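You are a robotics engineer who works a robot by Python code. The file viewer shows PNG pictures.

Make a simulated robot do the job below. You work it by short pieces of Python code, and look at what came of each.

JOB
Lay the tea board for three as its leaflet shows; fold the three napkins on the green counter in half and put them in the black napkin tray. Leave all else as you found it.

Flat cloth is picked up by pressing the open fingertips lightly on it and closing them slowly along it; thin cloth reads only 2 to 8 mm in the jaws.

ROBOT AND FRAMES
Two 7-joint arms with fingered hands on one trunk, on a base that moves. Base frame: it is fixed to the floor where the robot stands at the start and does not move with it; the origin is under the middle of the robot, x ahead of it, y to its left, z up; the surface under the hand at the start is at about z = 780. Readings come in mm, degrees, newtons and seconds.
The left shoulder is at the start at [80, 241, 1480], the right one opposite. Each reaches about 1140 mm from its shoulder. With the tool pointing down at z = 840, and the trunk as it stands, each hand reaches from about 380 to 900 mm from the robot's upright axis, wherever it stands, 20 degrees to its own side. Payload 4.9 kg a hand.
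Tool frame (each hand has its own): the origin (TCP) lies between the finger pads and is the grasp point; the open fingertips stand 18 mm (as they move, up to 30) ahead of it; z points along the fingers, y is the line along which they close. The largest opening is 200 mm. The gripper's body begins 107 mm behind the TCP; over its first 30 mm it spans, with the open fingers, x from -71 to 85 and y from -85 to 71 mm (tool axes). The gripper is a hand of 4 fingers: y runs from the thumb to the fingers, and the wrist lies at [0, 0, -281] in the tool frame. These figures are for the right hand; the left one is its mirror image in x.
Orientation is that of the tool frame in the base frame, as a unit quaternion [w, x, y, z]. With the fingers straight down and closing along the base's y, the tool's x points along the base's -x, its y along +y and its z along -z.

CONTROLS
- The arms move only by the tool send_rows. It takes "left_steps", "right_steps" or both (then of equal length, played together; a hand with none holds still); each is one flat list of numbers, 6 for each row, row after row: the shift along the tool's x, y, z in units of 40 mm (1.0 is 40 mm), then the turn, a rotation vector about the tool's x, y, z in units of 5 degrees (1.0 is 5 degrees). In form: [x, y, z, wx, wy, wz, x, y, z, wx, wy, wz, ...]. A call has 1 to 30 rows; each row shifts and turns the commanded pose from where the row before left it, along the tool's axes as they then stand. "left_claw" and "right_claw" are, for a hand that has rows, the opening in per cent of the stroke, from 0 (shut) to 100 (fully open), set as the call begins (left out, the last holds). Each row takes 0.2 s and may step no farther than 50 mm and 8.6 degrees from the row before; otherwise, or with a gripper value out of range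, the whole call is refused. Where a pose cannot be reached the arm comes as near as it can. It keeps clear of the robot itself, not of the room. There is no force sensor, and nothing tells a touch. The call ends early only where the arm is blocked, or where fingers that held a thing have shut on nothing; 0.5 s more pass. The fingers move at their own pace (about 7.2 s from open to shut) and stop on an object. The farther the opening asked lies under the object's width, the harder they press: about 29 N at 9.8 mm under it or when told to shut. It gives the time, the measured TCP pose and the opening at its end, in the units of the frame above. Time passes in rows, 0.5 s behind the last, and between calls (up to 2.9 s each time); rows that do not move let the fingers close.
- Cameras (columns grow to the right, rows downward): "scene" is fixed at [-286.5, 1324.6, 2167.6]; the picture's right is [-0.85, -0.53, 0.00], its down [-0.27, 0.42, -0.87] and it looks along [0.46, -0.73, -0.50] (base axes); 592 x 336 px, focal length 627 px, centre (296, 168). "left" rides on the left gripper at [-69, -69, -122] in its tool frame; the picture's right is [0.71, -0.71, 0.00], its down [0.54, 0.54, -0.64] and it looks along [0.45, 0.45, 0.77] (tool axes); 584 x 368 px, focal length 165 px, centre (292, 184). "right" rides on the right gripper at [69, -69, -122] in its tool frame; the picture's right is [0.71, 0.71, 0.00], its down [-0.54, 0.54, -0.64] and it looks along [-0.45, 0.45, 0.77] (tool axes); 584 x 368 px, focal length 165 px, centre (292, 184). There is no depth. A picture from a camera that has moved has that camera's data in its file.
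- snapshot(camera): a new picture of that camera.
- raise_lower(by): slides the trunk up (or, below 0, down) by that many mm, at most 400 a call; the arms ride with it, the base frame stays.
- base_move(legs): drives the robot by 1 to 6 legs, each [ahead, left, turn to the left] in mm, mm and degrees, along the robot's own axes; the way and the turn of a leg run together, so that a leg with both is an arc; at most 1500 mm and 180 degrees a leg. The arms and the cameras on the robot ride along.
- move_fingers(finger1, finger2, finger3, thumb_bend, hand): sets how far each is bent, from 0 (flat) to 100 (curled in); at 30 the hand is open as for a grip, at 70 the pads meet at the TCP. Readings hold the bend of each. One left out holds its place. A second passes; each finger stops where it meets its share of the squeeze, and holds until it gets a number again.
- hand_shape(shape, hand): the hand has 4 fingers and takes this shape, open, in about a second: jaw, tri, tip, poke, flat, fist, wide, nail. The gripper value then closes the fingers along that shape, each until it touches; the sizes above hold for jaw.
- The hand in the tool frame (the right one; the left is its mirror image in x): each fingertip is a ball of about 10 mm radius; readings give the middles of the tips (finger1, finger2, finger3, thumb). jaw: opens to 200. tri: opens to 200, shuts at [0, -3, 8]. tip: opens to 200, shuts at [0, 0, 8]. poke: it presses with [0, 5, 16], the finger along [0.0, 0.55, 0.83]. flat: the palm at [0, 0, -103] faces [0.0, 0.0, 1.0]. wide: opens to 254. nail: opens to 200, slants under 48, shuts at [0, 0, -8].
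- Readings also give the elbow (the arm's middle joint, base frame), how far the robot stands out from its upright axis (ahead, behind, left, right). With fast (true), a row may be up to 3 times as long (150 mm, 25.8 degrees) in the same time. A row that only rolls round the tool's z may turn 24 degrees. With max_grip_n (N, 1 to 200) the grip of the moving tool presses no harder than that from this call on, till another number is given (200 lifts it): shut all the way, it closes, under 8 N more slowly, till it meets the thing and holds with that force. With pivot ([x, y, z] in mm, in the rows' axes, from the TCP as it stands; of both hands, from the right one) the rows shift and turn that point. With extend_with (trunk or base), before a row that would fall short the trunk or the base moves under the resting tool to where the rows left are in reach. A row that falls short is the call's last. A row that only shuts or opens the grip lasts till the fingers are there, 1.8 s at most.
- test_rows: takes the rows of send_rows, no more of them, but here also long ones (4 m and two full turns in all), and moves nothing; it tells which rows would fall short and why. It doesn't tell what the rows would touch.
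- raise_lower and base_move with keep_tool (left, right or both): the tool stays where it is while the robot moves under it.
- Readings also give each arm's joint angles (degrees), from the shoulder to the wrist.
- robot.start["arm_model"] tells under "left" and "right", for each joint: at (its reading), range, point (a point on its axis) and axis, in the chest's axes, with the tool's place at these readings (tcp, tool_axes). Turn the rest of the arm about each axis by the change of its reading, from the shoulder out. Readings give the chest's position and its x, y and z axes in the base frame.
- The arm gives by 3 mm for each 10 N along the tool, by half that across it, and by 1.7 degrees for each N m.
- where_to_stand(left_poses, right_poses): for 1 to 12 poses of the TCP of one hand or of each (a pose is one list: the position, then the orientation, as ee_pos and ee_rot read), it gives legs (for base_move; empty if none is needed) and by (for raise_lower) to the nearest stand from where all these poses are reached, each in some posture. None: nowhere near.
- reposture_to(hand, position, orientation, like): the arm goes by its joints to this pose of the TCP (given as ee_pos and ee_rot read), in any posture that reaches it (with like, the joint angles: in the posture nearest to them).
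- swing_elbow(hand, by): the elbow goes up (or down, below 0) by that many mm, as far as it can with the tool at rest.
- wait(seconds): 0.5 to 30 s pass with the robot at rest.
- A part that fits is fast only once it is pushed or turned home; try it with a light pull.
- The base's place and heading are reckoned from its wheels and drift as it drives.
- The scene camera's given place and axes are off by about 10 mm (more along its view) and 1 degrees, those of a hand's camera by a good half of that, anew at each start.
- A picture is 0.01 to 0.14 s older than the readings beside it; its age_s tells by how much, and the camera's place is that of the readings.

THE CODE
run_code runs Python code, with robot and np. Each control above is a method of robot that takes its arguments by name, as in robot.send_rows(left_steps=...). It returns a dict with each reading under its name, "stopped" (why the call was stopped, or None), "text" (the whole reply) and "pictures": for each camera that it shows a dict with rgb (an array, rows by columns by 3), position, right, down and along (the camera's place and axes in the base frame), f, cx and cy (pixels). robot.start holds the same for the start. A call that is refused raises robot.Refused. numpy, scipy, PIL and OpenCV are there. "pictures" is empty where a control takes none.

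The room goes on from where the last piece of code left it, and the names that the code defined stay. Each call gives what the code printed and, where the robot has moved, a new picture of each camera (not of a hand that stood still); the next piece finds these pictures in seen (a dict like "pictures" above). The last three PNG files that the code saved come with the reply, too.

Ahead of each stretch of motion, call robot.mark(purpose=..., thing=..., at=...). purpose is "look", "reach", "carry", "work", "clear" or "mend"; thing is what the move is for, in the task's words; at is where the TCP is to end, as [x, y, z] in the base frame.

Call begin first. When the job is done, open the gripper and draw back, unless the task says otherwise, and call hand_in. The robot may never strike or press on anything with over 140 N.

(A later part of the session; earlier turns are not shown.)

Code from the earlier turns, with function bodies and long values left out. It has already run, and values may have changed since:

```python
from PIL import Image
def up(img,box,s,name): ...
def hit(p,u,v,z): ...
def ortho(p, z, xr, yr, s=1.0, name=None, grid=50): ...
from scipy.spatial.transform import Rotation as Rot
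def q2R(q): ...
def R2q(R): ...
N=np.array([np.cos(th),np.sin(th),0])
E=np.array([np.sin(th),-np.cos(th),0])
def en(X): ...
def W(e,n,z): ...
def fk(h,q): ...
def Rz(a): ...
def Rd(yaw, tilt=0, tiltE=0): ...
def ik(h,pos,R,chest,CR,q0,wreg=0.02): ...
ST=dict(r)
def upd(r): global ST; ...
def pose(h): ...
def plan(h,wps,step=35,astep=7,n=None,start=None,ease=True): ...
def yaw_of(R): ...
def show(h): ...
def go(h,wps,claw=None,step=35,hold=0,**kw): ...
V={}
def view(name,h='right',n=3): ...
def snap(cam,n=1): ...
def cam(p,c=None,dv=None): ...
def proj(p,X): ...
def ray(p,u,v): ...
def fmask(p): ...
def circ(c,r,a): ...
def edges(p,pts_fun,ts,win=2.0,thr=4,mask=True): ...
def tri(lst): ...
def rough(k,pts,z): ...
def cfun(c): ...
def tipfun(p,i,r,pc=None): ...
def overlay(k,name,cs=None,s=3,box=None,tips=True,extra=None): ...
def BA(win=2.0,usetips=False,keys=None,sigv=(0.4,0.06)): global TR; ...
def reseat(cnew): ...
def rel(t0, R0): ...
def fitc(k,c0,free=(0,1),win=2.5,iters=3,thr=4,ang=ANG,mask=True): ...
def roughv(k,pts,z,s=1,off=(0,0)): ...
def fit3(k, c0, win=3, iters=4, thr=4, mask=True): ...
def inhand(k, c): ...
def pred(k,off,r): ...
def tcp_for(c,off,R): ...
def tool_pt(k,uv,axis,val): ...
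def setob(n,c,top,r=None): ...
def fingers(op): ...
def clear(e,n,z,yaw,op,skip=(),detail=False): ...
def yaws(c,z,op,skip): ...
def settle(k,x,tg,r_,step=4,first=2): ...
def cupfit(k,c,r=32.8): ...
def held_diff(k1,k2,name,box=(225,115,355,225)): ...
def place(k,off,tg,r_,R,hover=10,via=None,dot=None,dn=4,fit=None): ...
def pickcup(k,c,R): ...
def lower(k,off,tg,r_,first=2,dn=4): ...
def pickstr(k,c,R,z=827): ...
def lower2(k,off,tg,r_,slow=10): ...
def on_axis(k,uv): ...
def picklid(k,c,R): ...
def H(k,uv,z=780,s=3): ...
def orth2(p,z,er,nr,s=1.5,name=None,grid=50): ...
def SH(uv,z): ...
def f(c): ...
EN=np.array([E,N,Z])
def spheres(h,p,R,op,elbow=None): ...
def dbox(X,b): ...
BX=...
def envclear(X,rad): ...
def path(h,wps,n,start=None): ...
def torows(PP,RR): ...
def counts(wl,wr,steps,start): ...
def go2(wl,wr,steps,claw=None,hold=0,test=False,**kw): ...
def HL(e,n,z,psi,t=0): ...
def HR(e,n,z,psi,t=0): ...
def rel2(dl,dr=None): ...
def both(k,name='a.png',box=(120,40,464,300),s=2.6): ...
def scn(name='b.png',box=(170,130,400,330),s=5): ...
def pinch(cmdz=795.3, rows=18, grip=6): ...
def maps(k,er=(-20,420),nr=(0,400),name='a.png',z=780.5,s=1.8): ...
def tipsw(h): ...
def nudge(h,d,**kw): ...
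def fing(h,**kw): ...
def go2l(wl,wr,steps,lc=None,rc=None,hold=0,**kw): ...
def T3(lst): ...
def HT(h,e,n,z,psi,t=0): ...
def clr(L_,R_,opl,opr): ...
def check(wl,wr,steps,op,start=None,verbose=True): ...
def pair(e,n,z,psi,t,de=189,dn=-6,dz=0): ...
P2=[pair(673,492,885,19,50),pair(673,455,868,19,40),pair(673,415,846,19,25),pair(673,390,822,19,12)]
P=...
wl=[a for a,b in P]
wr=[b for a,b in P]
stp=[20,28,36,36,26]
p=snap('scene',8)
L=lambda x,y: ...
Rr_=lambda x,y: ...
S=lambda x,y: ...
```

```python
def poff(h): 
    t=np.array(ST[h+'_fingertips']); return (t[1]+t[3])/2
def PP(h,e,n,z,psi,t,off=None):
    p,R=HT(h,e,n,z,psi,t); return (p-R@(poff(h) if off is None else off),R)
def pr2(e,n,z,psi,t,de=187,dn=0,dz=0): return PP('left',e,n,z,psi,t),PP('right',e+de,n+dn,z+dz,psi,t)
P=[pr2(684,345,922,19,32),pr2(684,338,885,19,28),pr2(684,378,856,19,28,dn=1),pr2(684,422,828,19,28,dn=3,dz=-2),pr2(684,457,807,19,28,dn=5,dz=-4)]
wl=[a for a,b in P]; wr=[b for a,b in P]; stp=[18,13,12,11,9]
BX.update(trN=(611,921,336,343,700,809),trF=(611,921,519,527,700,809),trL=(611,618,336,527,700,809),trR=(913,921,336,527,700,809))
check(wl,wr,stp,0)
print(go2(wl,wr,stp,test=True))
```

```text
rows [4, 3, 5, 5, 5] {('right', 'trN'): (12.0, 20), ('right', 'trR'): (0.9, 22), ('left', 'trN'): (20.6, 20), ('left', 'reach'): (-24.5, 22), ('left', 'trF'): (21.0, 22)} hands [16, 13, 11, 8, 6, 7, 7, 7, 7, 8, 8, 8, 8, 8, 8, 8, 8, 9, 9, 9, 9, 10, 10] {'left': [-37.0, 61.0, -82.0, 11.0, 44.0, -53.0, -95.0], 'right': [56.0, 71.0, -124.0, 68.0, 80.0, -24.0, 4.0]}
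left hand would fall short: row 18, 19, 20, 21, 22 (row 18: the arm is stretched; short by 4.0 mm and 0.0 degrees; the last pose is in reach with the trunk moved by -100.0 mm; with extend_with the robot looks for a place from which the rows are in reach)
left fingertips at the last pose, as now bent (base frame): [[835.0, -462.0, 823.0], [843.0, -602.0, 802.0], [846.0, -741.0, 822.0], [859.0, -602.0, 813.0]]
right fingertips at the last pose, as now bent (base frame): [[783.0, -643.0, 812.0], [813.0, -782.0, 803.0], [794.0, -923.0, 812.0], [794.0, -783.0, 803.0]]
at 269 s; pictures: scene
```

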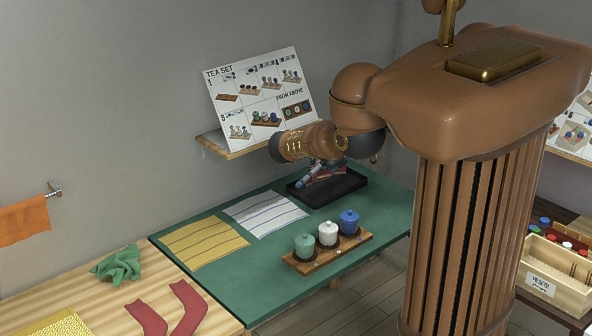

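```python
def RT(h,psi,t,ax):
    u=np.cos(np.radians(ax))*E+np.sin(np.radians(ax))*N
    return Rot.from_rotvec(u*np.radians(t)).as_matrix()@Rd((90 if h=='left' else -90)+psi)
def PQ(h,e,n,z,psi,t,ax,off=None):
    R=RT(h,psi,t,ax); return (W(e,n,z)-R@(poff(h) if off is None else off),R)
ch=np.array(ST['chest position']); CRr=np.array(ST['chest axes']).T
def tipsat(h,P_): return en(P_[0]+np.array(ST[h+'_fingertips'])@P_[1].T)
for psi in (19,):
  for t in (22,28,35):
    for ax in (-10,0,8,19):
        L_=PQ('left',680,470,807,psi,t,ax); R_=PQ('right',867,475,803,psi,t,ax)
        q,err,el=ik('left',L_[0],L_[1],ch,CRr,np.array([-25.0,63.0,-91.0,28.0,50.0,-60.0,-95.0]))
        a=envclear(*spheres('left',*L_,0,el)); b=envclear(*spheres('right',*R_,0))
        print(psi,t,ax,'err',round(err,1),'q4',round(q[3]),'hands',round(clr(L_,R_,0,0)[0]),'L',{k:round(v) for k,v in a.items() if v<20},'R',{k:round(v) for k,v in b.items() if v<20},np.round(tipsat('left',L_)[:,2]),np.round(tipsat('right',R_)[:,2]))
print(robot.start['arm_model']['left'])
```

```text
19 22 -10 err 7.6 q4 11 hands 9 L {'shelf': 14} R {'trR': 16} [798. 802. 848. 812.] [788. 802. 839. 804.]
19 22 0 err 15.2 q4 11 hands 14 L {'shelf': 15} R {'trR': 14} [806. 802. 839. 812.] [796. 802. 831. 804.]
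19 22 8 err 22.6 q4 11 hands 17 L {'shelf': 14} R {'trR': 12} [813. 802. 832. 812.] [803. 802. 824. 804.]
19 22 19 err 34.2 q4 11 hands 12 L {'shelf': 10, 'trF': 11} R {'trR': 10} [823. 802. 822. 812.] [812. 802. 813. 804.]
19 28 -10 err 0.0 q4 25 hands 8 L {} R {'trR': 14} [791. 802. 853. 812.] [780. 803. 844. 803.]
19 28 0 err 4.9 q4 11 hands 13 L {} R {'trR': 10} [801. 801. 843. 813.] [790. 803. 834. 803.]
19 28 8 err 14.5 q4 11 hands 16 L {} R {'trR': 7} [810. 801. 834. 813.] [798. 803. 825. 803.]
19 28 19 err 29.5 q4 11 hands 10 L {'trF': 11} R {'trR': 4} [822. 801. 821. 813.] [811. 803. 812. 803.]
19 35 -10 err 0.0 q4 35 hands 6 L {} R {'trR': 10} [782. 801. 859. 813.] [771. 804. 850. 802.]
19 35 0 err 0.0 q4 23 hands 14 L {} R {'trR': 6} [795. 801. 846. 813.] [783. 804. 836. 802.]
19 35 8 err 8.2 q4 11 hands 15 L {} R {'trR': 3} [806. 800. 835. 814.] [794. 804. 825. 802.]
19 35 19 err 26.8 q4 11 hands 8 L {'trF': 11} R {'trR': -2} [821. 800. 820. 814.] [809. 804. 810. 802.]
{'at': [-79.93, 45.61, 87.08, 98.78, -45.98, -98.11, 75.65], 'range': [[-107.0, 107.0], [-66.0, 124.0], [-147.0, 147.0], [2.0, 147.0], [-164.0, 164.0], [-115.0, 115.0], [-172.0, 172.0]], 'point': [[75.4, 246.7, 109.8], [75.7, 246.3, -0.5], [92.7, 151.5, -94.0], [173.5, -63.7, -310.4], [311.5, -59.3, -319.6], [580.6, 9.8, -279.0], [580.9, 9.3, -349.0]], 'axis': [[-0.0029, 0.0036, 1.0], [-0.9846, -0.1749, -0.0022], [-0.127, 0.7061, 0.6966], [0.07, -0.6941, 0.7164], [-0.9584, -0.2459, -0.1447], [0.2475, -0.9689, 0.0071], [-0.0052, 0.006, 1.0]], 'slides': [False, False, False, False, False, False, False], 'tcp': [582.0, 8.1, -559.7], 'tool_axes': [[-1.0, 0.0003, -0.0052], [0.0003, 1.0, -0.006], [0.0052, -0.006, -1.0]]}
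at 269 s; pictures: none, as the robot has not moved
```

```python
for dz in (0,-100,-150):
    c2=ch+[0,0,dz]; print('dz',dz)
    for nm,h,P_ in [('trayL','left',PQ('left',680,490,815,19,26,12)),('trayR','right',PQ('right',867,490,815,19,26,12)),('yL','left',HL(70,362,799,19)),('yR','right',HR(257,362,799,19)),('yLup','left',HL(80,280,945,19,8)),('yRup','right',HR(267,280,945,19,8)),('wL','left',HL(358,360,799,-19)),('wR','right',HR(545,360,799,-19)),('wLup','left',HL(358,300,945,-19,10)),('wRup','right',HR(545,300,945,-19,10))]:
        q0=np.array([40,65,-115,85,50,-60,-100.]) if h=='left' else np.array([30,55,-100,85,50,-70,50.])
        q,err,el=ik(h,P_[0],P_[1],c2,CRr,q0)
        for _ in range(5): q,err,el=ik(h,P_[0],P_[1],c2,CRr,q)
        print('  ',nm,round(err,1),np.round(q).tolist(),np.round(en(el)))
```

```text
dz 0
   trayL 29.9 [-34.0, 63.0, -92.0, 11.0, 57.0, -49.0, -99.0] [ 444.   55. 1273.]
   trayR 0.0 [57.0, 59.0, -102.0, 65.0, 62.0, -42.0, -1.0] [ 967.  -11. 1240.]
   yL 0.0 [50.0, 65.0, -111.0, 73.0, 70.0, -64.0, -129.0] [ -92.   34. 1275.]
   yR 0.0 [-13.0, 59.0, -86.0, 38.0, 67.0, -68.0, 36.0] [ 544.  114. 1249.]
   yLup 0.0 [65.0, 79.0, -116.0, 109.0, 64.0, -65.0, -108.0] [-190.  -33. 1378.]
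   yRup 0.0 [6.0, 62.0, -92.0, 86.0, 55.0, -85.0, 64.0] [ 669.  148. 1270.]
   wL 0.0 [23.0, 64.0, -109.0, 71.0, 69.0, -65.0, -142.0] [  71.  127. 1269.]
   wR 0.0 [31.0, 52.0, -94.0, 73.0, 54.0, -76.0, 67.0] [ 817.   71. 1201.]
   wLup 0.0 [32.0, 77.0, -113.0, 105.0, 60.0, -70.0, -117.0] [ -13.  133. 1365.]
   wRup 0.0 [45.0, 54.0, -97.0, 107.0, 45.0, -90.0, 81.0] [ 898.   33. 1213.]
dz -100
   trayL 0.0 [-29.0, 71.0, -99.0, 22.0, 63.0, -60.0, -97.0] [ 428.   95. 1224.]
   trayR 0.0 [62.0, 65.0, -99.0, 78.0, 61.0, -51.0, 5.0] [1005.  -24. 1181.]
   yL 0.0 [53.0, 72.0, -109.0, 84.0, 73.0, -70.0, -124.0] [-128.   30. 1229.]
   yR 0.0 [-4.0, 64.0, -87.0, 57.0, 66.0, -78.0, 44.0] [ 597.  147. 1182.]
   yLup 0.0 [67.0, 85.0, -107.0, 116.0, 71.0, -72.0, -108.0] [-205.  -43. 1324.]
   yRup 0.0 [7.0, 69.0, -88.0, 93.0, 61.0, -92.0, 66.0] [ 676.  170. 1220.]
   wL 0.0 [26.0, 71.0, -107.0, 82.0, 73.0, -72.0, -138.0] [  36.  140. 1222.]
   wR 0.0 [35.0, 57.0, -92.0, 85.0, 58.0, -85.0, 72.0] [ 849.   83. 1136.]
   wLup 0.0 [34.0, 84.0, -106.0, 111.0, 68.0, -76.0, -117.0] [ -29.  136. 1318.]
   wRup 0.0 [44.0, 61.0, -90.0, 114.0, 53.0, -97.0, 85.0] [ 909.   62. 1160.]
dz -150
   trayL 0.0 [-22.0, 74.0, -99.0, 36.0, 61.0, -66.0, -91.0] [ 389.  129. 1202.]
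   trayR 0.0 [63.0, 67.0, -97.0, 83.0, 62.0, -55.0, 6.0] [1018.  -29. 1149.]
   yL 0.0 [55.0, 76.0, -106.0, 89.0, 75.0, -74.0, -123.0] [-140.   27. 1205.]
   yR 0.0 [-2.0, 66.0, -86.0, 62.0, 67.0, -82.0, 47.0] [ 611.  159. 1152.]
   yLup 0.0 [68.0, 87.0, -102.0, 118.0, 75.0, -76.0, -109.0] [-209.  -48. 1294.]
   yRup 0.0 [7.0, 73.0, -86.0, 95.0, 65.0, -95.0, 67.0] [ 677.  180. 1198.]
   wL 0.0 [28.0, 75.0, -105.0, 87.0, 75.0, -75.0, -136.0] [  24.  145. 1198.]
   wR 0.0 [35.0, 60.0, -91.0, 89.0, 60.0, -89.0, 74.0] [ 860.   91. 1107.]
   wLup 0.0 [35.0, 87.0, -102.0, 113.0, 72.0, -79.0, -118.0] [ -34.  136. 1294.]
   wRup 0.0 [43.0, 65.0, -86.0, 116.0, 59.0, -100.0, 87.0] [ 913.   77. 1139.]
at 269 s; pictures: none, as the robot has not moved
```

```python
r=upd(robot.raise_lower(by=-130,keep_tool='both')); show('left'); show('right'); print(ST['chest position'],ST['left_fingertips'],ST['right_fingertips'])
def pq2(e,n,z,t,psi=19,ax=11,de=187,dn=0,dz=0): return PQ('left',e,n,z,psi,t,ax),PQ('right',e+de,n+dn,z+dz,psi,t,ax)
P=[pq2(682,346,922,30),pq2(682,339,885,26),pq2(682,378,856,26,dn=1),pq2(682,422,828,26,dn=3,dz=-1),pq2(682,457,808,26,dn=5,dz=-2)]
wl=[a for a,b in P]; wr=[b for a,b in P]; stp=[18,13,12,11,9]
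check(wl,wr,stp,0)
print(go2(wl,wr,stp,test=True)); print(tipsat('left',wl[-1]),tipsat('right',wr[-1]))
```

```text
left t 275.4 enz [673.3 399.8 941.9] yaw 104.0 zaxis [-0.005, 0.695, -0.719] open 126.4 q [-4.3, 70.0, -93.1, 84.7, 25.9, -86.8, -67.6] stopped None
right t 275.4 enz [862.  396.2 940.9] yaw -75.9 zaxis [0.001, 0.69, -0.724] open 125.6 q [79.6, 77.7, -109.1, 116.0, 33.3, -49.2, 38.7] stopped None
[172.1, -139.7, 1349.9] [[-140.6, 0.0, -9.7], [0.2, 6.9, 10.7], [139.1, 1.0, -9.0], [0.0, -12.5, 7.7]] [[140.0, -0.7, -9.9], [0.8, 18.8, 9.1], [-139.5, 0.6, -10.5], [0.0, 0.5, -0.2]]
rows [4, 3, 5, 5, 5] {('right', 'trN'): (16.6, 20), ('right', 'trR'): (8.1, 22), ('left', 'trN'): (24.1, 20)} hands [16, 15, 14, 13, 12, 12, 12, 13, 13, 13, 13, 13, 13, 13, 13, 13, 13, 13, 14, 14, 14, 14, 14] {'left': [-20.0, 67.0, -85.0, 44.0, 43.0, -72.0, -89.0], 'right': [63.0, 77.0, -114.0, 85.0, 67.0, -41.0, 16.0]}
every row is in reach
left fingertips at the last pose, as now bent (base frame): [[838.0, -460.0, 815.0], [844.0, -601.0, 803.0], [846.0, -738.0, 832.0], [860.0, -599.0, 813.0]]
right fingertips at the last pose, as now bent (base frame): [[786.0, -641.0, 806.0], [814.0, -781.0, 806.0], [793.0, -920.0, 823.0], [795.0, -781.0, 806.0]]
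[[551.  402.6 815.2]
 [684.9 449.5 802.4]
 [816.5 489.3 831.2]
 [679.1 464.5 813.6]] [[ 741.   403.5  805.9]
 [ 865.4  471.6  805.8]
 [1005.7  491.5  824. ]
 [ 872.6  452.4  806.2]]
at 277 s; pictures: scene
```

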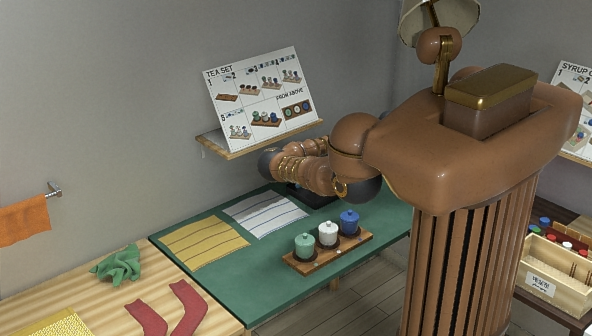

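```python
robot.mark(purpose='carry',thing='red napkin',at=[float(x) for x in wl[-1][0]])
go2l(wl,wr,stp)
both('s6','a.png',box=(60,0,524,320),s=1.9); maps('s6',er=(560,980),nr=(280,580),name='c.png',z=785,s=2.1); print(tipsw('left'),tipsw('right'))
```

```text
left t 282.7 enz [683.9 450.2 815.1] yaw 108.3 zaxis [-0.083, 0.432, -0.898] open 126.4 q [-17.9, 66.0, -84.0, 47.2, 41.5, -73.2, -88.3] stopped None
right t 282.7 enz [872.5 452.3 805.5] yaw -71.8 zaxis [-0.086, 0.43, -0.899] open 125.6 q [62.7, 78.4, -114.5, 86.8, 66.2, -41.0, 18.1] stopped None
[[551.5 401.9 814.9]
 [685.3 449.1 802.5]
 [816.7 489.2 831.6]
 [679.4 464.1 813.6]] [[ 740.8  403.9  805.9]
 [ 865.3  471.9  805.4]
 [1005.6  491.7  823.4]
 [ 872.4  452.7  805.9]]
at 283 s; pictures: scene, right, left, a.png, c.png
```

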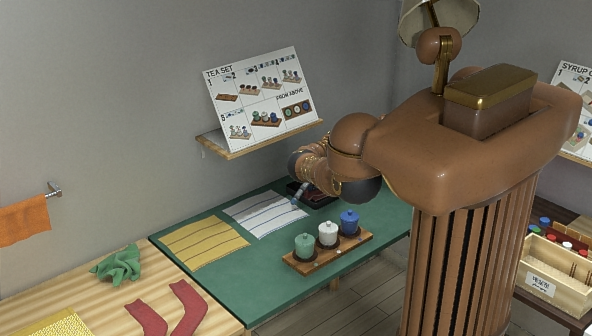

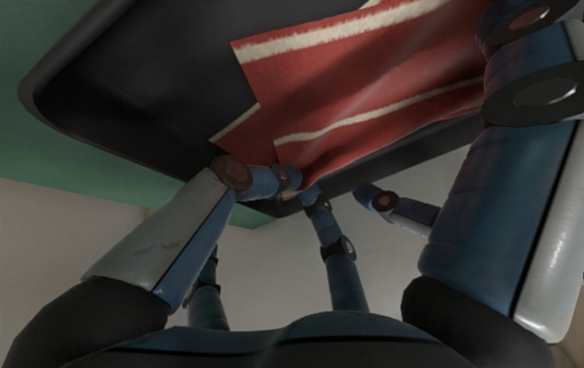

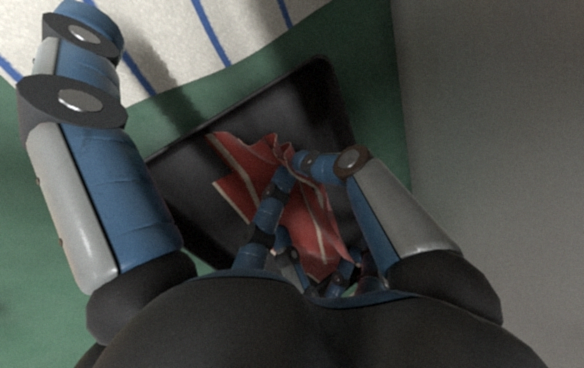

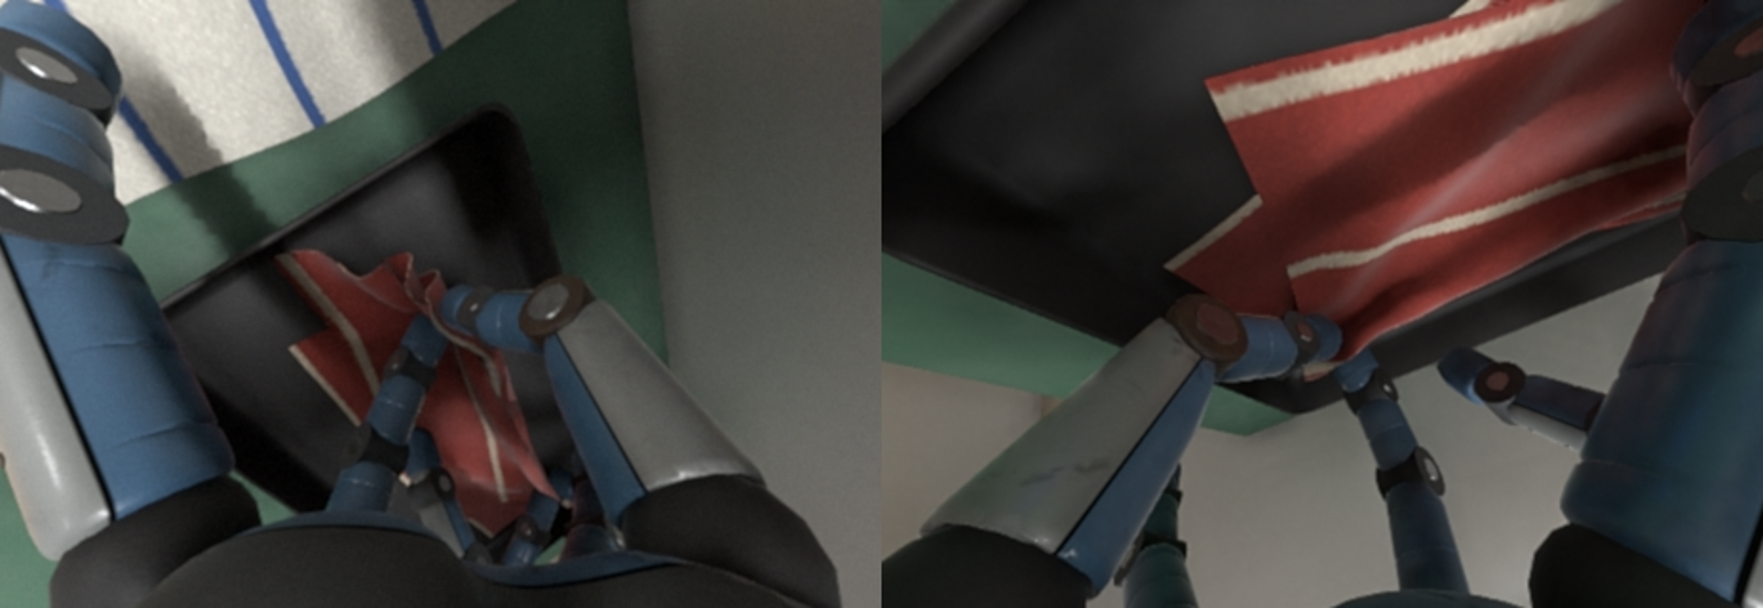

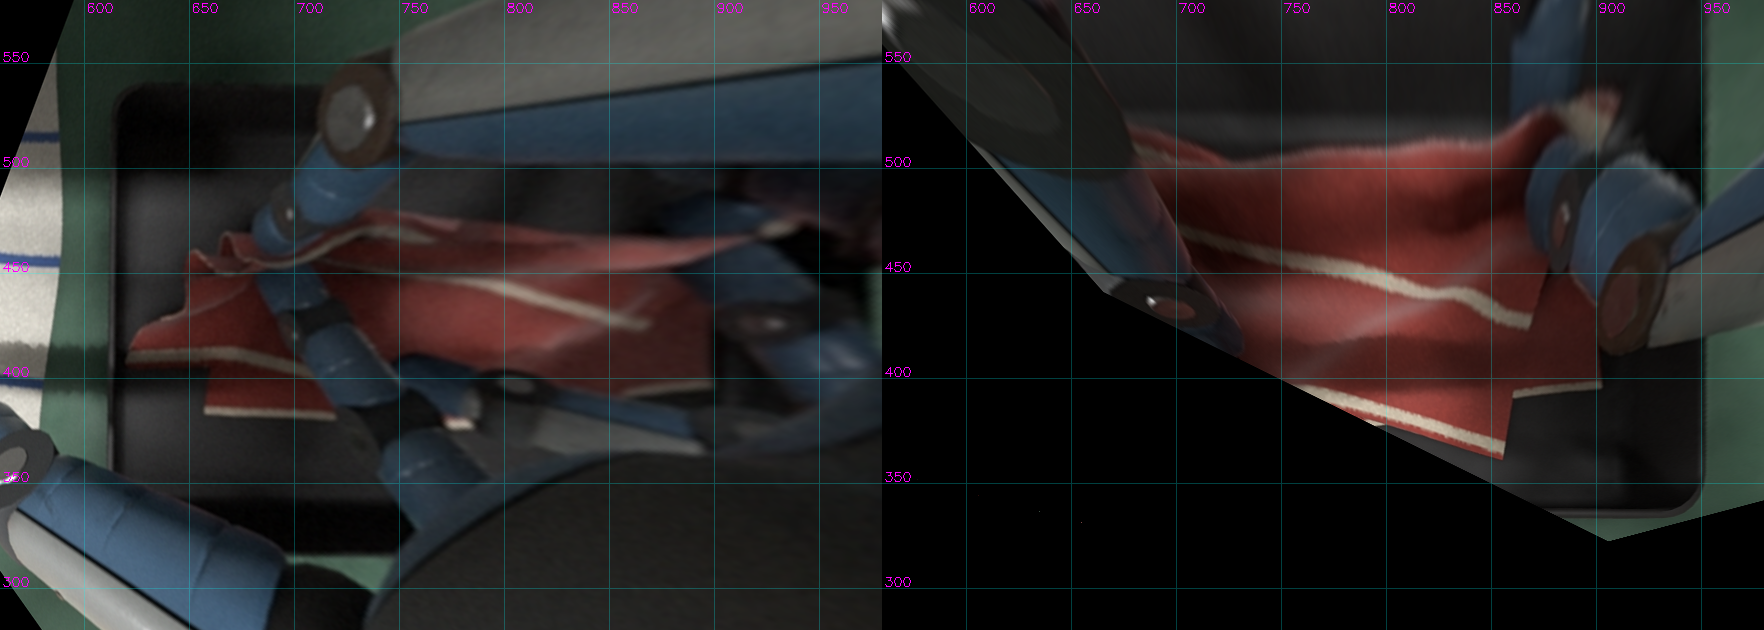

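```python
robot.mark(purpose='clear',thing='red napkin',at=[float(x) for x in W(684,440,870)])
fing('left',thumb_bend=62); fing('right',finger2=62)
print(tipsw('left'),tipsw('right'))
both('s7','a.png',box=(160,60,424,300),s=3.3)
```

```text
left [[-0.5, -10.4, 1.1], [0.5, -32.0, 10.0]] [2.0, 76.0, 10.0, 63.0] z 815.1 None
right [[0.5, 29.3, 9.4], [0.3, 4.5, -1.7]] [0.0, 62.0, 4.0, 76.0] z 805.5 None
[[551.6 401.9 815. ]
 [680.2 459.4 818.7]
 [816.8 489.2 831.7]
 [674.9 477.8 820.9]] [[ 740.9  403.9  805.9]
 [ 862.4  481.1  809.7]
 [1005.7  491.8  823.4]
 [ 871.1  455.3  809. ]]
at 286 s; pictures: scene, a.png
```

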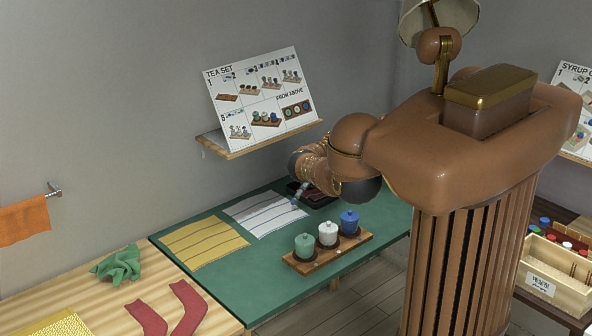

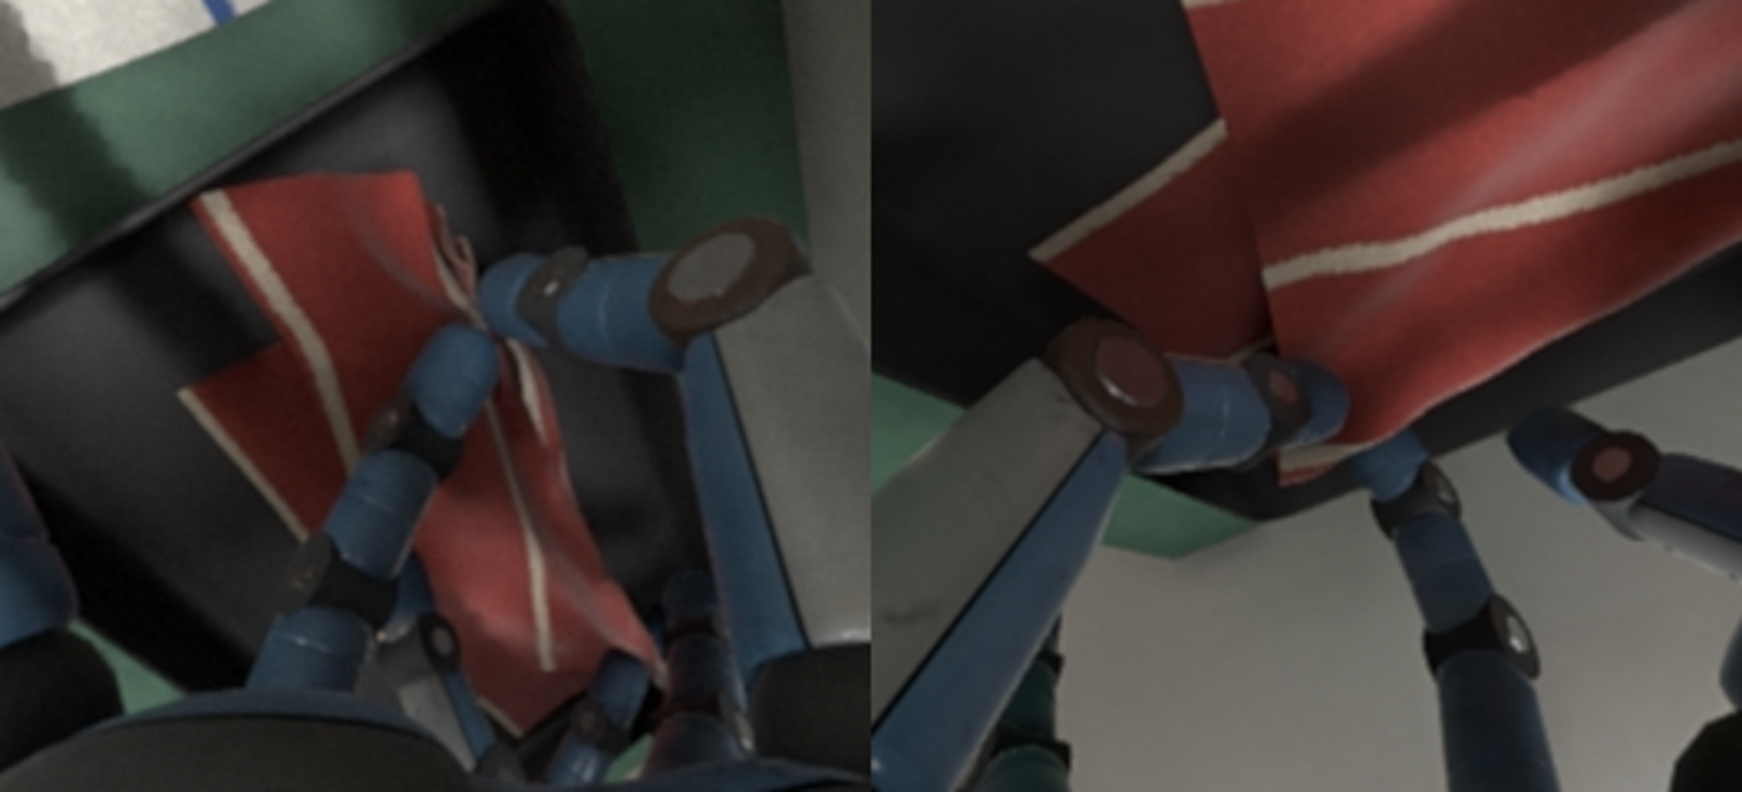

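```python
pl,Rl=pose('left'); pr,Rr=pose('right')
wl=[(pl+np.array([0,10,4])@EN,None),(pl+np.array([0,10,30])@EN,None),HL(680,345,875,25)]
wr=[(pr+np.array([0,18,2])@EN,None),(pr+np.array([0,24,32])@EN,None),HR(865,335,875,25)]
check(wl,wr,[9,15,25],10)
check(wl[2:],wr[2:],[25],80,start={'left':wl[1],'right':wr[1]})
```

```text
rows [3, 3, 6] {('left', 'trN'): (23.4, 0), ('right', 'trN'): (19.1, 0), ('right', 'trR'): (6.6, 0), ('right', 'trF'): (19.1, 3), ('left', 'shelf'): (21.5, 8)} hands [12, 13, 13, 14, 14, 14, 13, 13, 12, 12, 13, 14, 15] {'left': [-13.0, 66.0, -73.0, 57.0, 61.0, -90.0, -89.0], 'right': [61.0, 90.0, -115.0, 94.0, 88.0, -65.0, 9.0]}
Traceback (most recent call last):
  File "code100", line 6, in <module>
    check(wl[2:],wr[2:],[25],80,start={'left':wl[1],'right':wr[1]})
    ~~~~~^^^^^^^^^^^^^^^^^^^^^^^^^^^^^^^^^^^^^^^^^^^^^^^^^^^^^^^^^^
  File "code89", line 4, in check
    start=start or {h:pose(h) for h in('left','right')}; n=counts(wl,wr,steps,start)
                                                           ~~~~~~^^^^^^^^^^^^^^^^^^^
  File "code57", line 39, in counts
    c=max(c,np.linalg.norm(w[0]-prev[h][0])/steps[i],np.degrees(Rot.from_matrix(prev[h][1].T@R1).magnitude())/7); prev[h]=(w[0],R1)
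                                                                                ^^^^^^^^^^^^
AttributeError: 'NoneType' object has no attribute 'T'
at 286 s; pictures: none, as the robot has not moved
```

```python
def FT(h,e,n,z,psi,op,t=0,side=1,ax=None):
    # pose with the far (side=1) or near (side=-1) fingertip centre at e,n,z
    R=RT(h,psi,t,psi if ax is None else ax); sg=(-1 if h=='left' else 1)*side
    return (W(e,n,z)-R@np.array([0,sg*(op/2+10),8]),R)
def envmin(h,P_,op): 
    d=envclear(*spheres(h,*P_,op)); return {k:round(v) for k,v in d.items() if v<12}
for op in (50,70):
  for a,b in ((15,15),(20,20),(25,25),(15,25),(25,15),(30,30),(10,10),(35,35)):
    L_=FT('left',670,394,793,a,op,-3); out=[]
    for e,n in((843,377),(890,380)):
        R_=FT('right',e,n,793,b,op,-3); out.append((round(clr(L_,R_,op,op)[0]),envmin('right',R_,op)))
    print(op,a,b,envmin('left',L_,op),out)
```

```text
50 15 15 {'shelf': 0, 'trN': -1} [(-6, {}), (37, {})]
50 20 20 {'shelf': -1, 'trN': -3} [(-4, {}), (39, {'trN': 11, 'trR': 11})]
50 25 25 {'shelf': -1, 'trN': -5} [(-2, {'trN': 12}), (40, {'trN': 9, 'trR': 9})]
50 15 25 {'shelf': 0, 'trN': -1} [(-9, {'trN': 12}), (36, {'trN': 9, 'trR': 9})]
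50 25 15 {'shelf': -1, 'trN': -5} [(-16, {}), (27, {})]
50 30 30 {'shelf': -2, 'trN': -8} [(2, {'trN': 9}), (42, {'trN': 7, 'trR': 7})]
50 10 10 {'shelf': 0, 'trN': 0} [(-1, {'trN': 8}), (19, {'trN': 6})]
50 35 35 {'shelf': -3, 'trN': -10} [(9, {'trN': 6}), (47, {'trN': 6, 'trR': 6})]
70 15 15 {'shelf': 9} [(-7, {}), (37, {})]
70 20 20 {'shelf': 8} [(-9, {}), (36, {})]
70 25 25 {'shelf': 7} [(-5, {}), (36, {})]
70 15 25 {'shelf': 9} [(-10, {}), (36, {})]
70 25 15 {'shelf': 7} [(-22, {}), (22, {})]
70 30 30 {'shelf': 6, 'trN': 9} [(-2, {}), (39, {})]
70 10 10 {'shelf': 10} [(1, {}), (19, {})]
70 35 35 {'shelf': 5, 'trN': 5} [(5, {}), (43, {})]
at 286 s; pictures: none, as the robot has not moved
```

```python
pl,Rl=pose('left'); pr,Rr=pose('right')
wl=[(pl+np.array([0,8,4])@EN,Rl),(pl+np.array([0,4,32])@EN,Rl),HL(655,350,868,18)]
wr=[(pr+np.array([0,18,2])@EN,Rr),(pr+np.array([0,22,34])@EN,Rr),HR(858,336,868,16)]
check(wl,wr,[9,15,18],(10,10))
check(wl[2:],wr[2:],[18],(70,60),start={'left':wl[1],'right':wr[1]})
go2l(wl[:2],wr[:2],[9,15]) if False else None
rl=torows(*path('left',wl,[3,3,8])); rr=torows(*path('right',wr,[3,3,8]))
r=upd(robot.send_rows(left_steps=rl[:36],right_steps=rr[:36]))
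both('s8','b.png',box=(160,60,424,300),s=3.3)
r=upd(robot.send_rows(left_steps=rl[36:],right_steps=rr[36:],left_claw=35,right_claw=35)); show('left'); show('right')
both('s9','a.png',box=(60,0,524,320),s=1.9); maps('s9',er=(560,980),nr=(280,580),name='c.png',z=785,s=2.1); print(tipsw('left'),tipsw('right'))
```

```text
rows [3, 3, 8] {('left', 'trN'): (23.4, 0), ('right', 'trN'): (19.1, 0), ('right', 'trR'): (6.6, 0), ('right', 'trF'): (19.1, 3), ('left', 'shelf'): (22.0, 14)} hands [12, 13, 14, 14, 15, 13, 10, 13, 16, 18, 19, 21, 23, 25, 27] {'left': [-9.0, 65.0, -75.0, 60.0, 61.0, -90.0, -96.0], 'right': [60.0, 89.0, -115.0, 94.0, 87.0, -65.0, 19.0]}
rows [8] {('right', 'trR'): (15.2, 0), ('left', 'shelf'): (22.0, 8), ('right', 'trN'): (24.3, 5)} hands [10, 13, 16, 18, 18, 18, 18, 19, 20] {'left': [-9.0, 65.0, -75.0, 60.0, 61.0, -90.0, -96.0], 'right': [60.0, 89.0, -114.0, 94.0, 87.0, -66.0, 19.0]}
left t 289.9 enz [653.9 349.9 868.5] yaw 108.1 zaxis [-0.004, -0.003, -1.0] open 69.8 q [-8.4, 65.4, -75.7, 61.6, 61.6, -90.0, -95.5] stopped None
right t 289.9 enz [857.3 335.5 868.1] yaw -74.2 zaxis [0.002, 0.008, -1.0] open 67.9 q [60.8, 89.2, -114.7, 95.9, 85.8, -65.1, 20.8] stopped None
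[[515.2 304.1 882. ]
 [667.8 307.9 860.2]
 [791.4 395.  879.7]
 [639.2 392.4 860.7]] [[716.4 295.2 879.9]
 [846.1 377.3 861. ]
 [997.3 374.8 881.5]
 [868.9 293.2 857.9]]
at 290 s; pictures: scene, right, left, b.png, a.png, c.png
```

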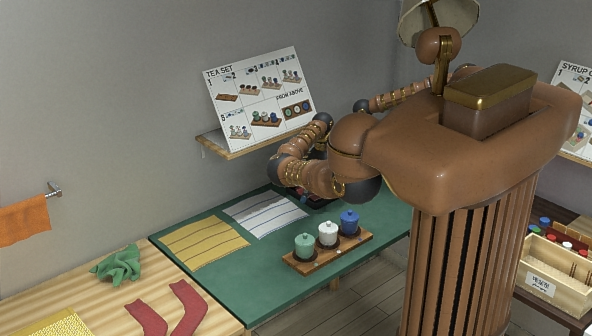

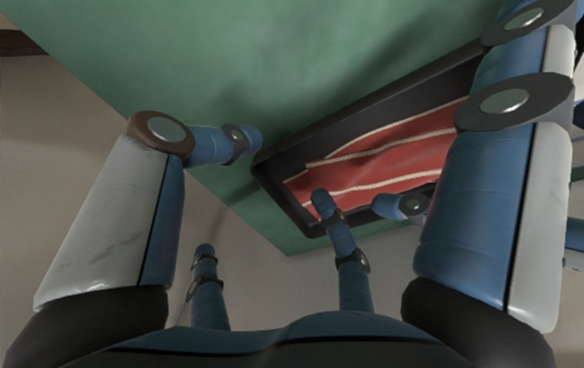

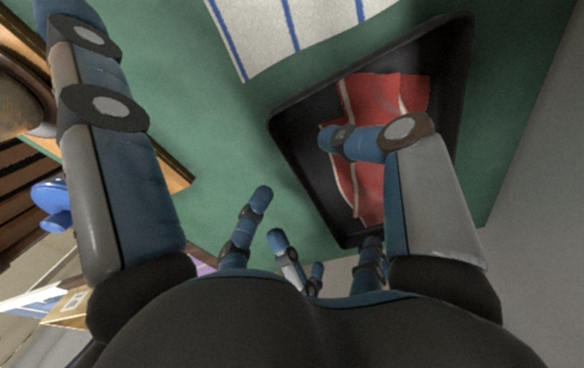

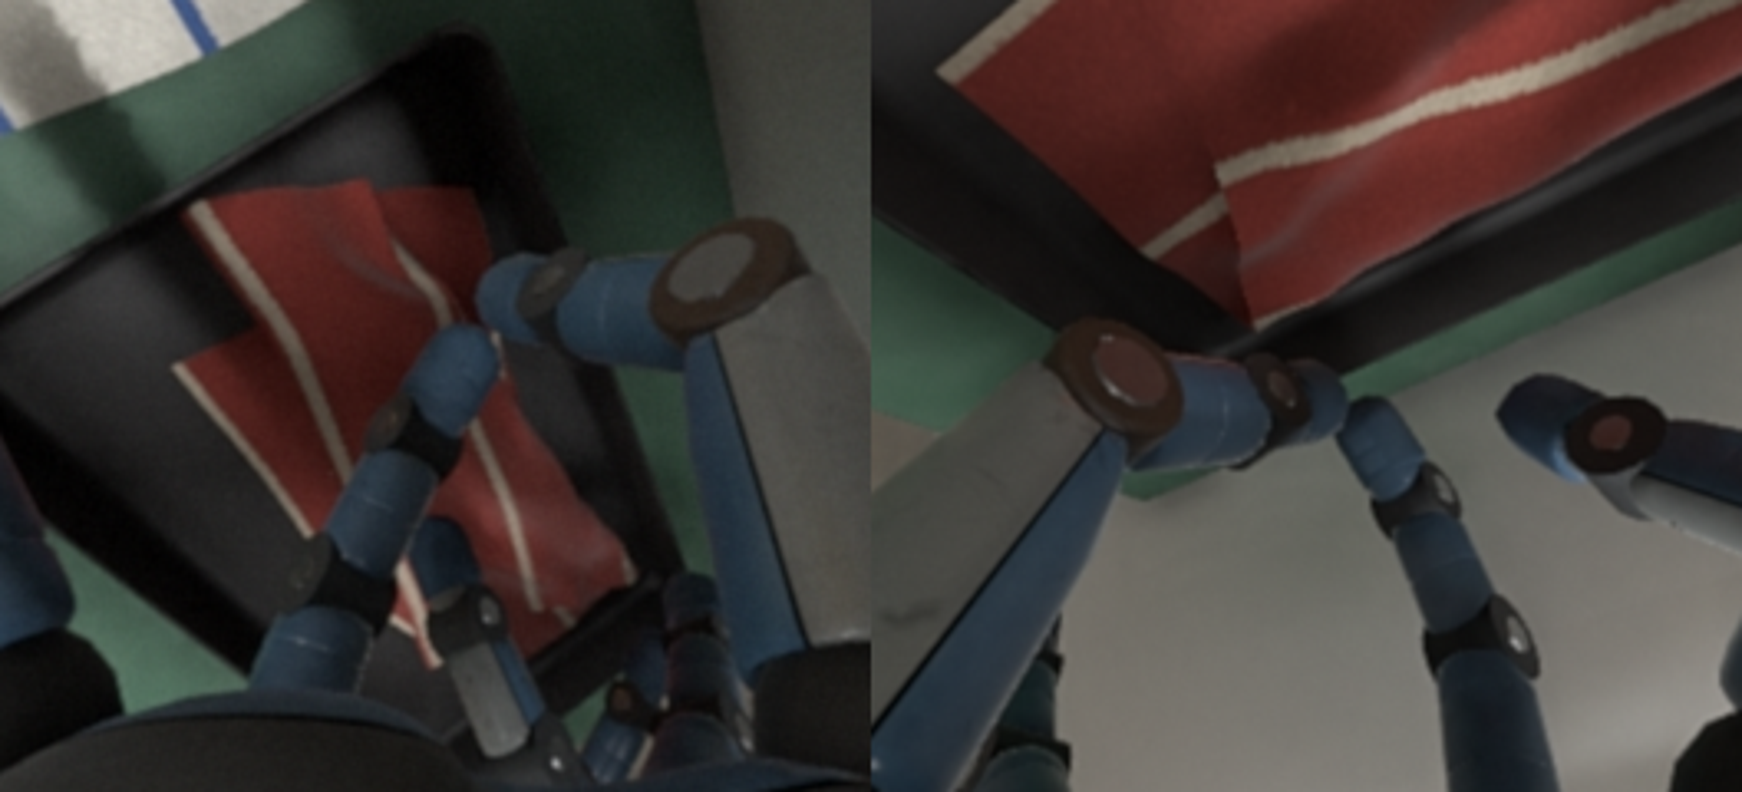

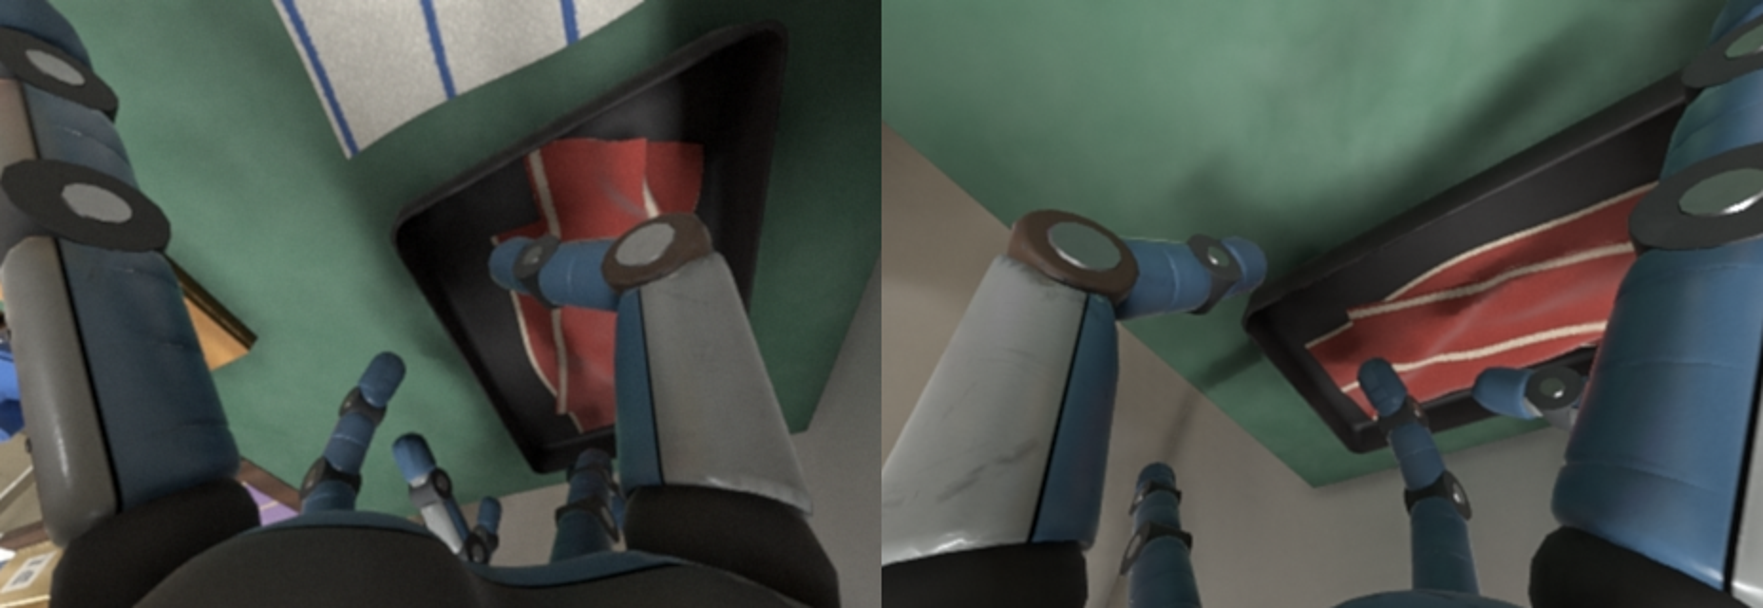

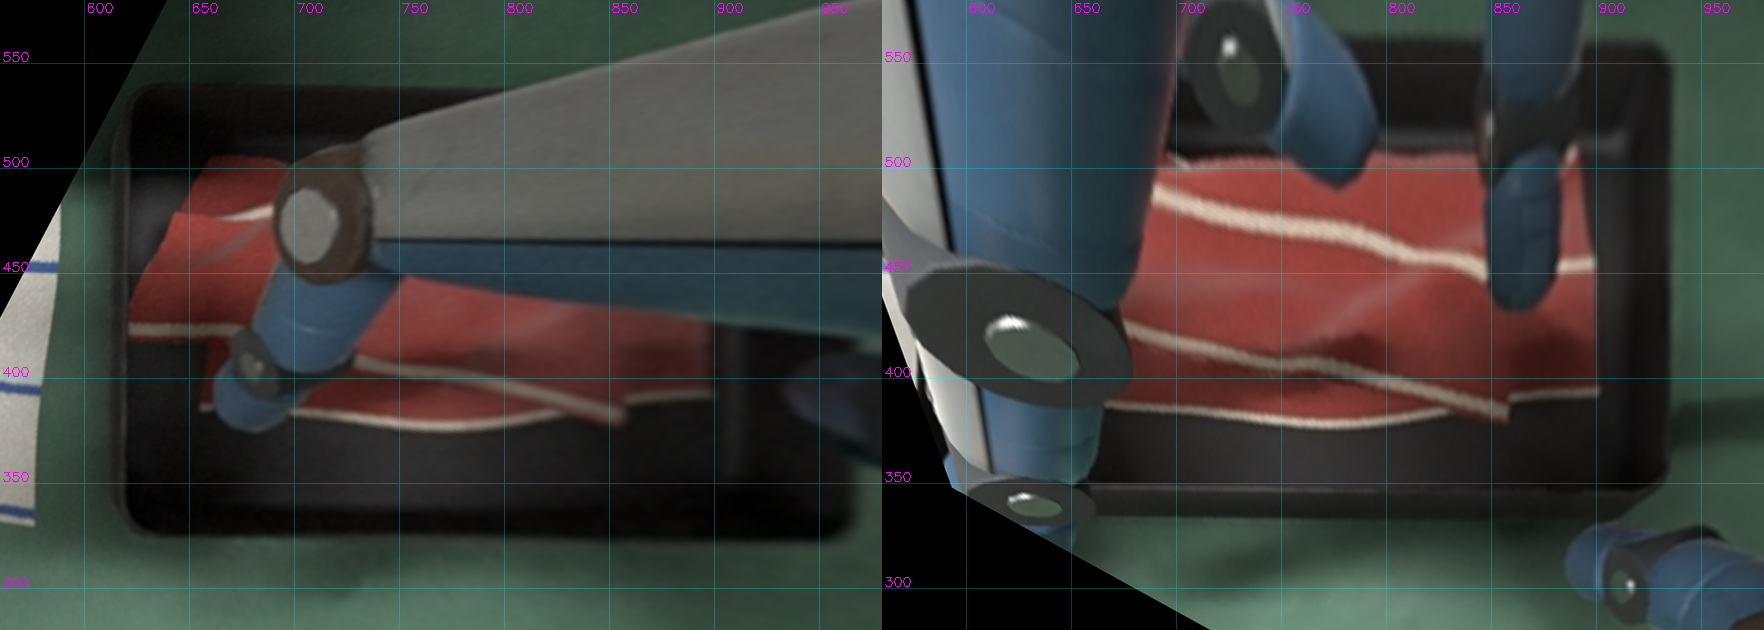

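```python
pl,Rl=pose('left')
w=FT('right',844,393,797.5,14,70)
check([(pl,Rl)],[w],[15],(70,70))
check([(pl,Rl)],[FT('right',888,400,796,14,70)],[15],(70,70),start={'left':(pl,Rl),'right':w})
robot.mark(purpose='mend',thing='red napkin',at=[float(x) for x in FT('right',888,400,796,14,70)[0]])
go('right',[(FT('right',844,393,812,14,70)[0],w[1],22),(w[0],w[1],7)])
print(tipsw('right'),ST['right_fingertips'],en(w[0]))
view('t0R'); view('t0L','left'); maps('t0',er=(560,980),nr=(280,580),name='c.png',z=787,s=2.1)
```

```text
rows [5] {('left', 'shelf'): (21.4, 5), ('right', 'trN'): (13.2, 5)} hands [20, 23, 22, 23, 22, 15] {'left': [-9.0, 66.0, -75.0, 60.0, 62.0, -90.0, -96.0], 'right': [57.0, 84.0, -117.0, 87.0, 84.0, -63.0, 19.0]}
rows [3] {('left', 'shelf'): (21.4, 3), ('right', 'trN'): (6.3, 3), ('right', 'trR'): (13.0, 3)} hands [15, 26, 31, 35] {'left': [-9.0, 66.0, -75.0, 60.0, 62.0, -90.0, -96.0], 'right': [59.0, 83.0, -117.0, 83.0, 86.0, -63.0, 13.0]}
right t 291.1 enz [854.4 349.7 805.2] yaw -75.7 zaxis [0.002, -0.005, -1.0] open 67.9 q [57.2, 84.0, -117.2, 88.3, 83.9, -62.9, 20.1] stopped None
[[712.6 313.1 817.6]
 [844.3 391.6 797.6]
 [995.4 385.6 818. ]
 [864.9 307.  795.5]] [[146.5, -0.4, -12.4], [-0.6, 43.2, 7.4], [-145.5, -0.2, -12.8], [0.4, -43.9, 9.9]] [854.9 349.3 805.5]
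at 291 s; pictures: scene, right, c.png
```

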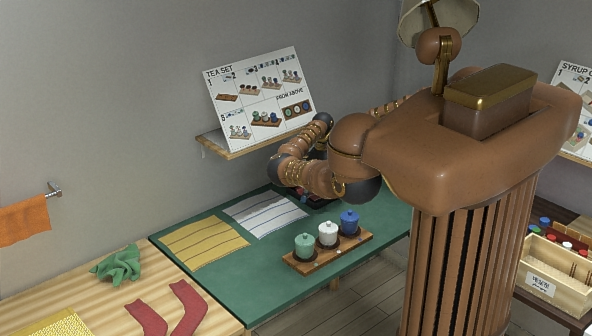

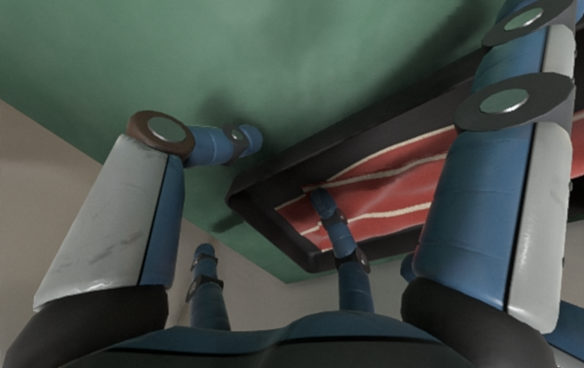

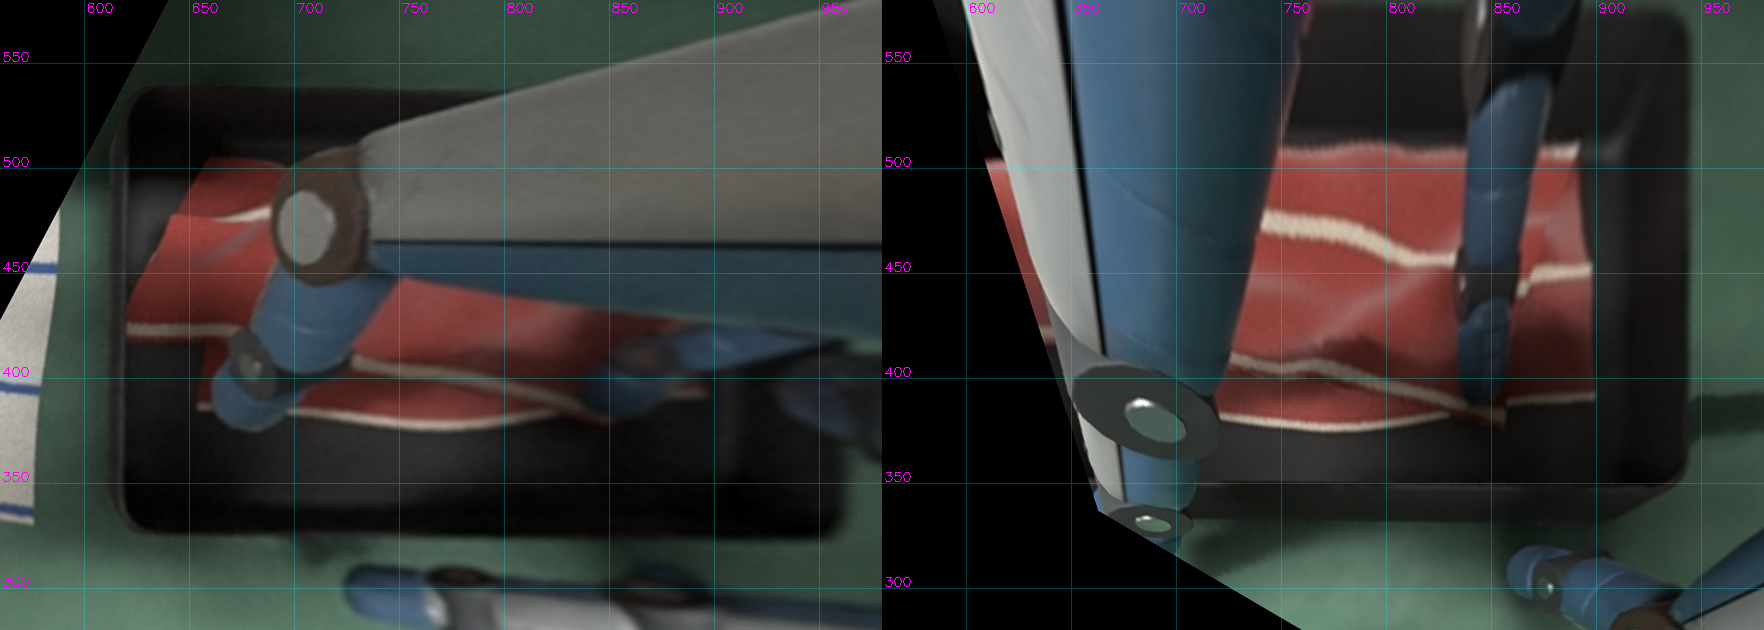

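```python
p0,R0=pose('right')
rows=list(R0.T@(np.array([0,0,-1.8])@EN)/40)+[0,0,0]+[0.]*6
for i in range(3): rows+=list(R0.T@(np.array([5,1.0,0])@EN)/40)+[0,0,0]
r=upd(robot.send_rows(right_steps=[float(x) for x in rows])); show('right'); print(tipsw('right')[1],ST['right_fingertips'][1])
view('t1R'); 
def mp(ks,name='c.png',er=(600,940),nr=(330,540),z=787,s=2.6):
    Image.fromarray(np.concatenate([orth2(cam(V[k]),z,er,nr,s) for k in ks],1)).save(name)
mp(['t0R','t1R'])
```

```text
right t 292.4 enz [870.  352.1 804.6] yaw -75.7 zaxis [0.001, -0.003, -1.0] open 68.6 q [58.0, 83.7, -116.9, 87.0, 84.2, -62.9, 17.8] stopped None
[857.4 395.7 796.4] [1.4, 45.4, 8.1]
at 292 s; pictures: scene, right, c.png
```

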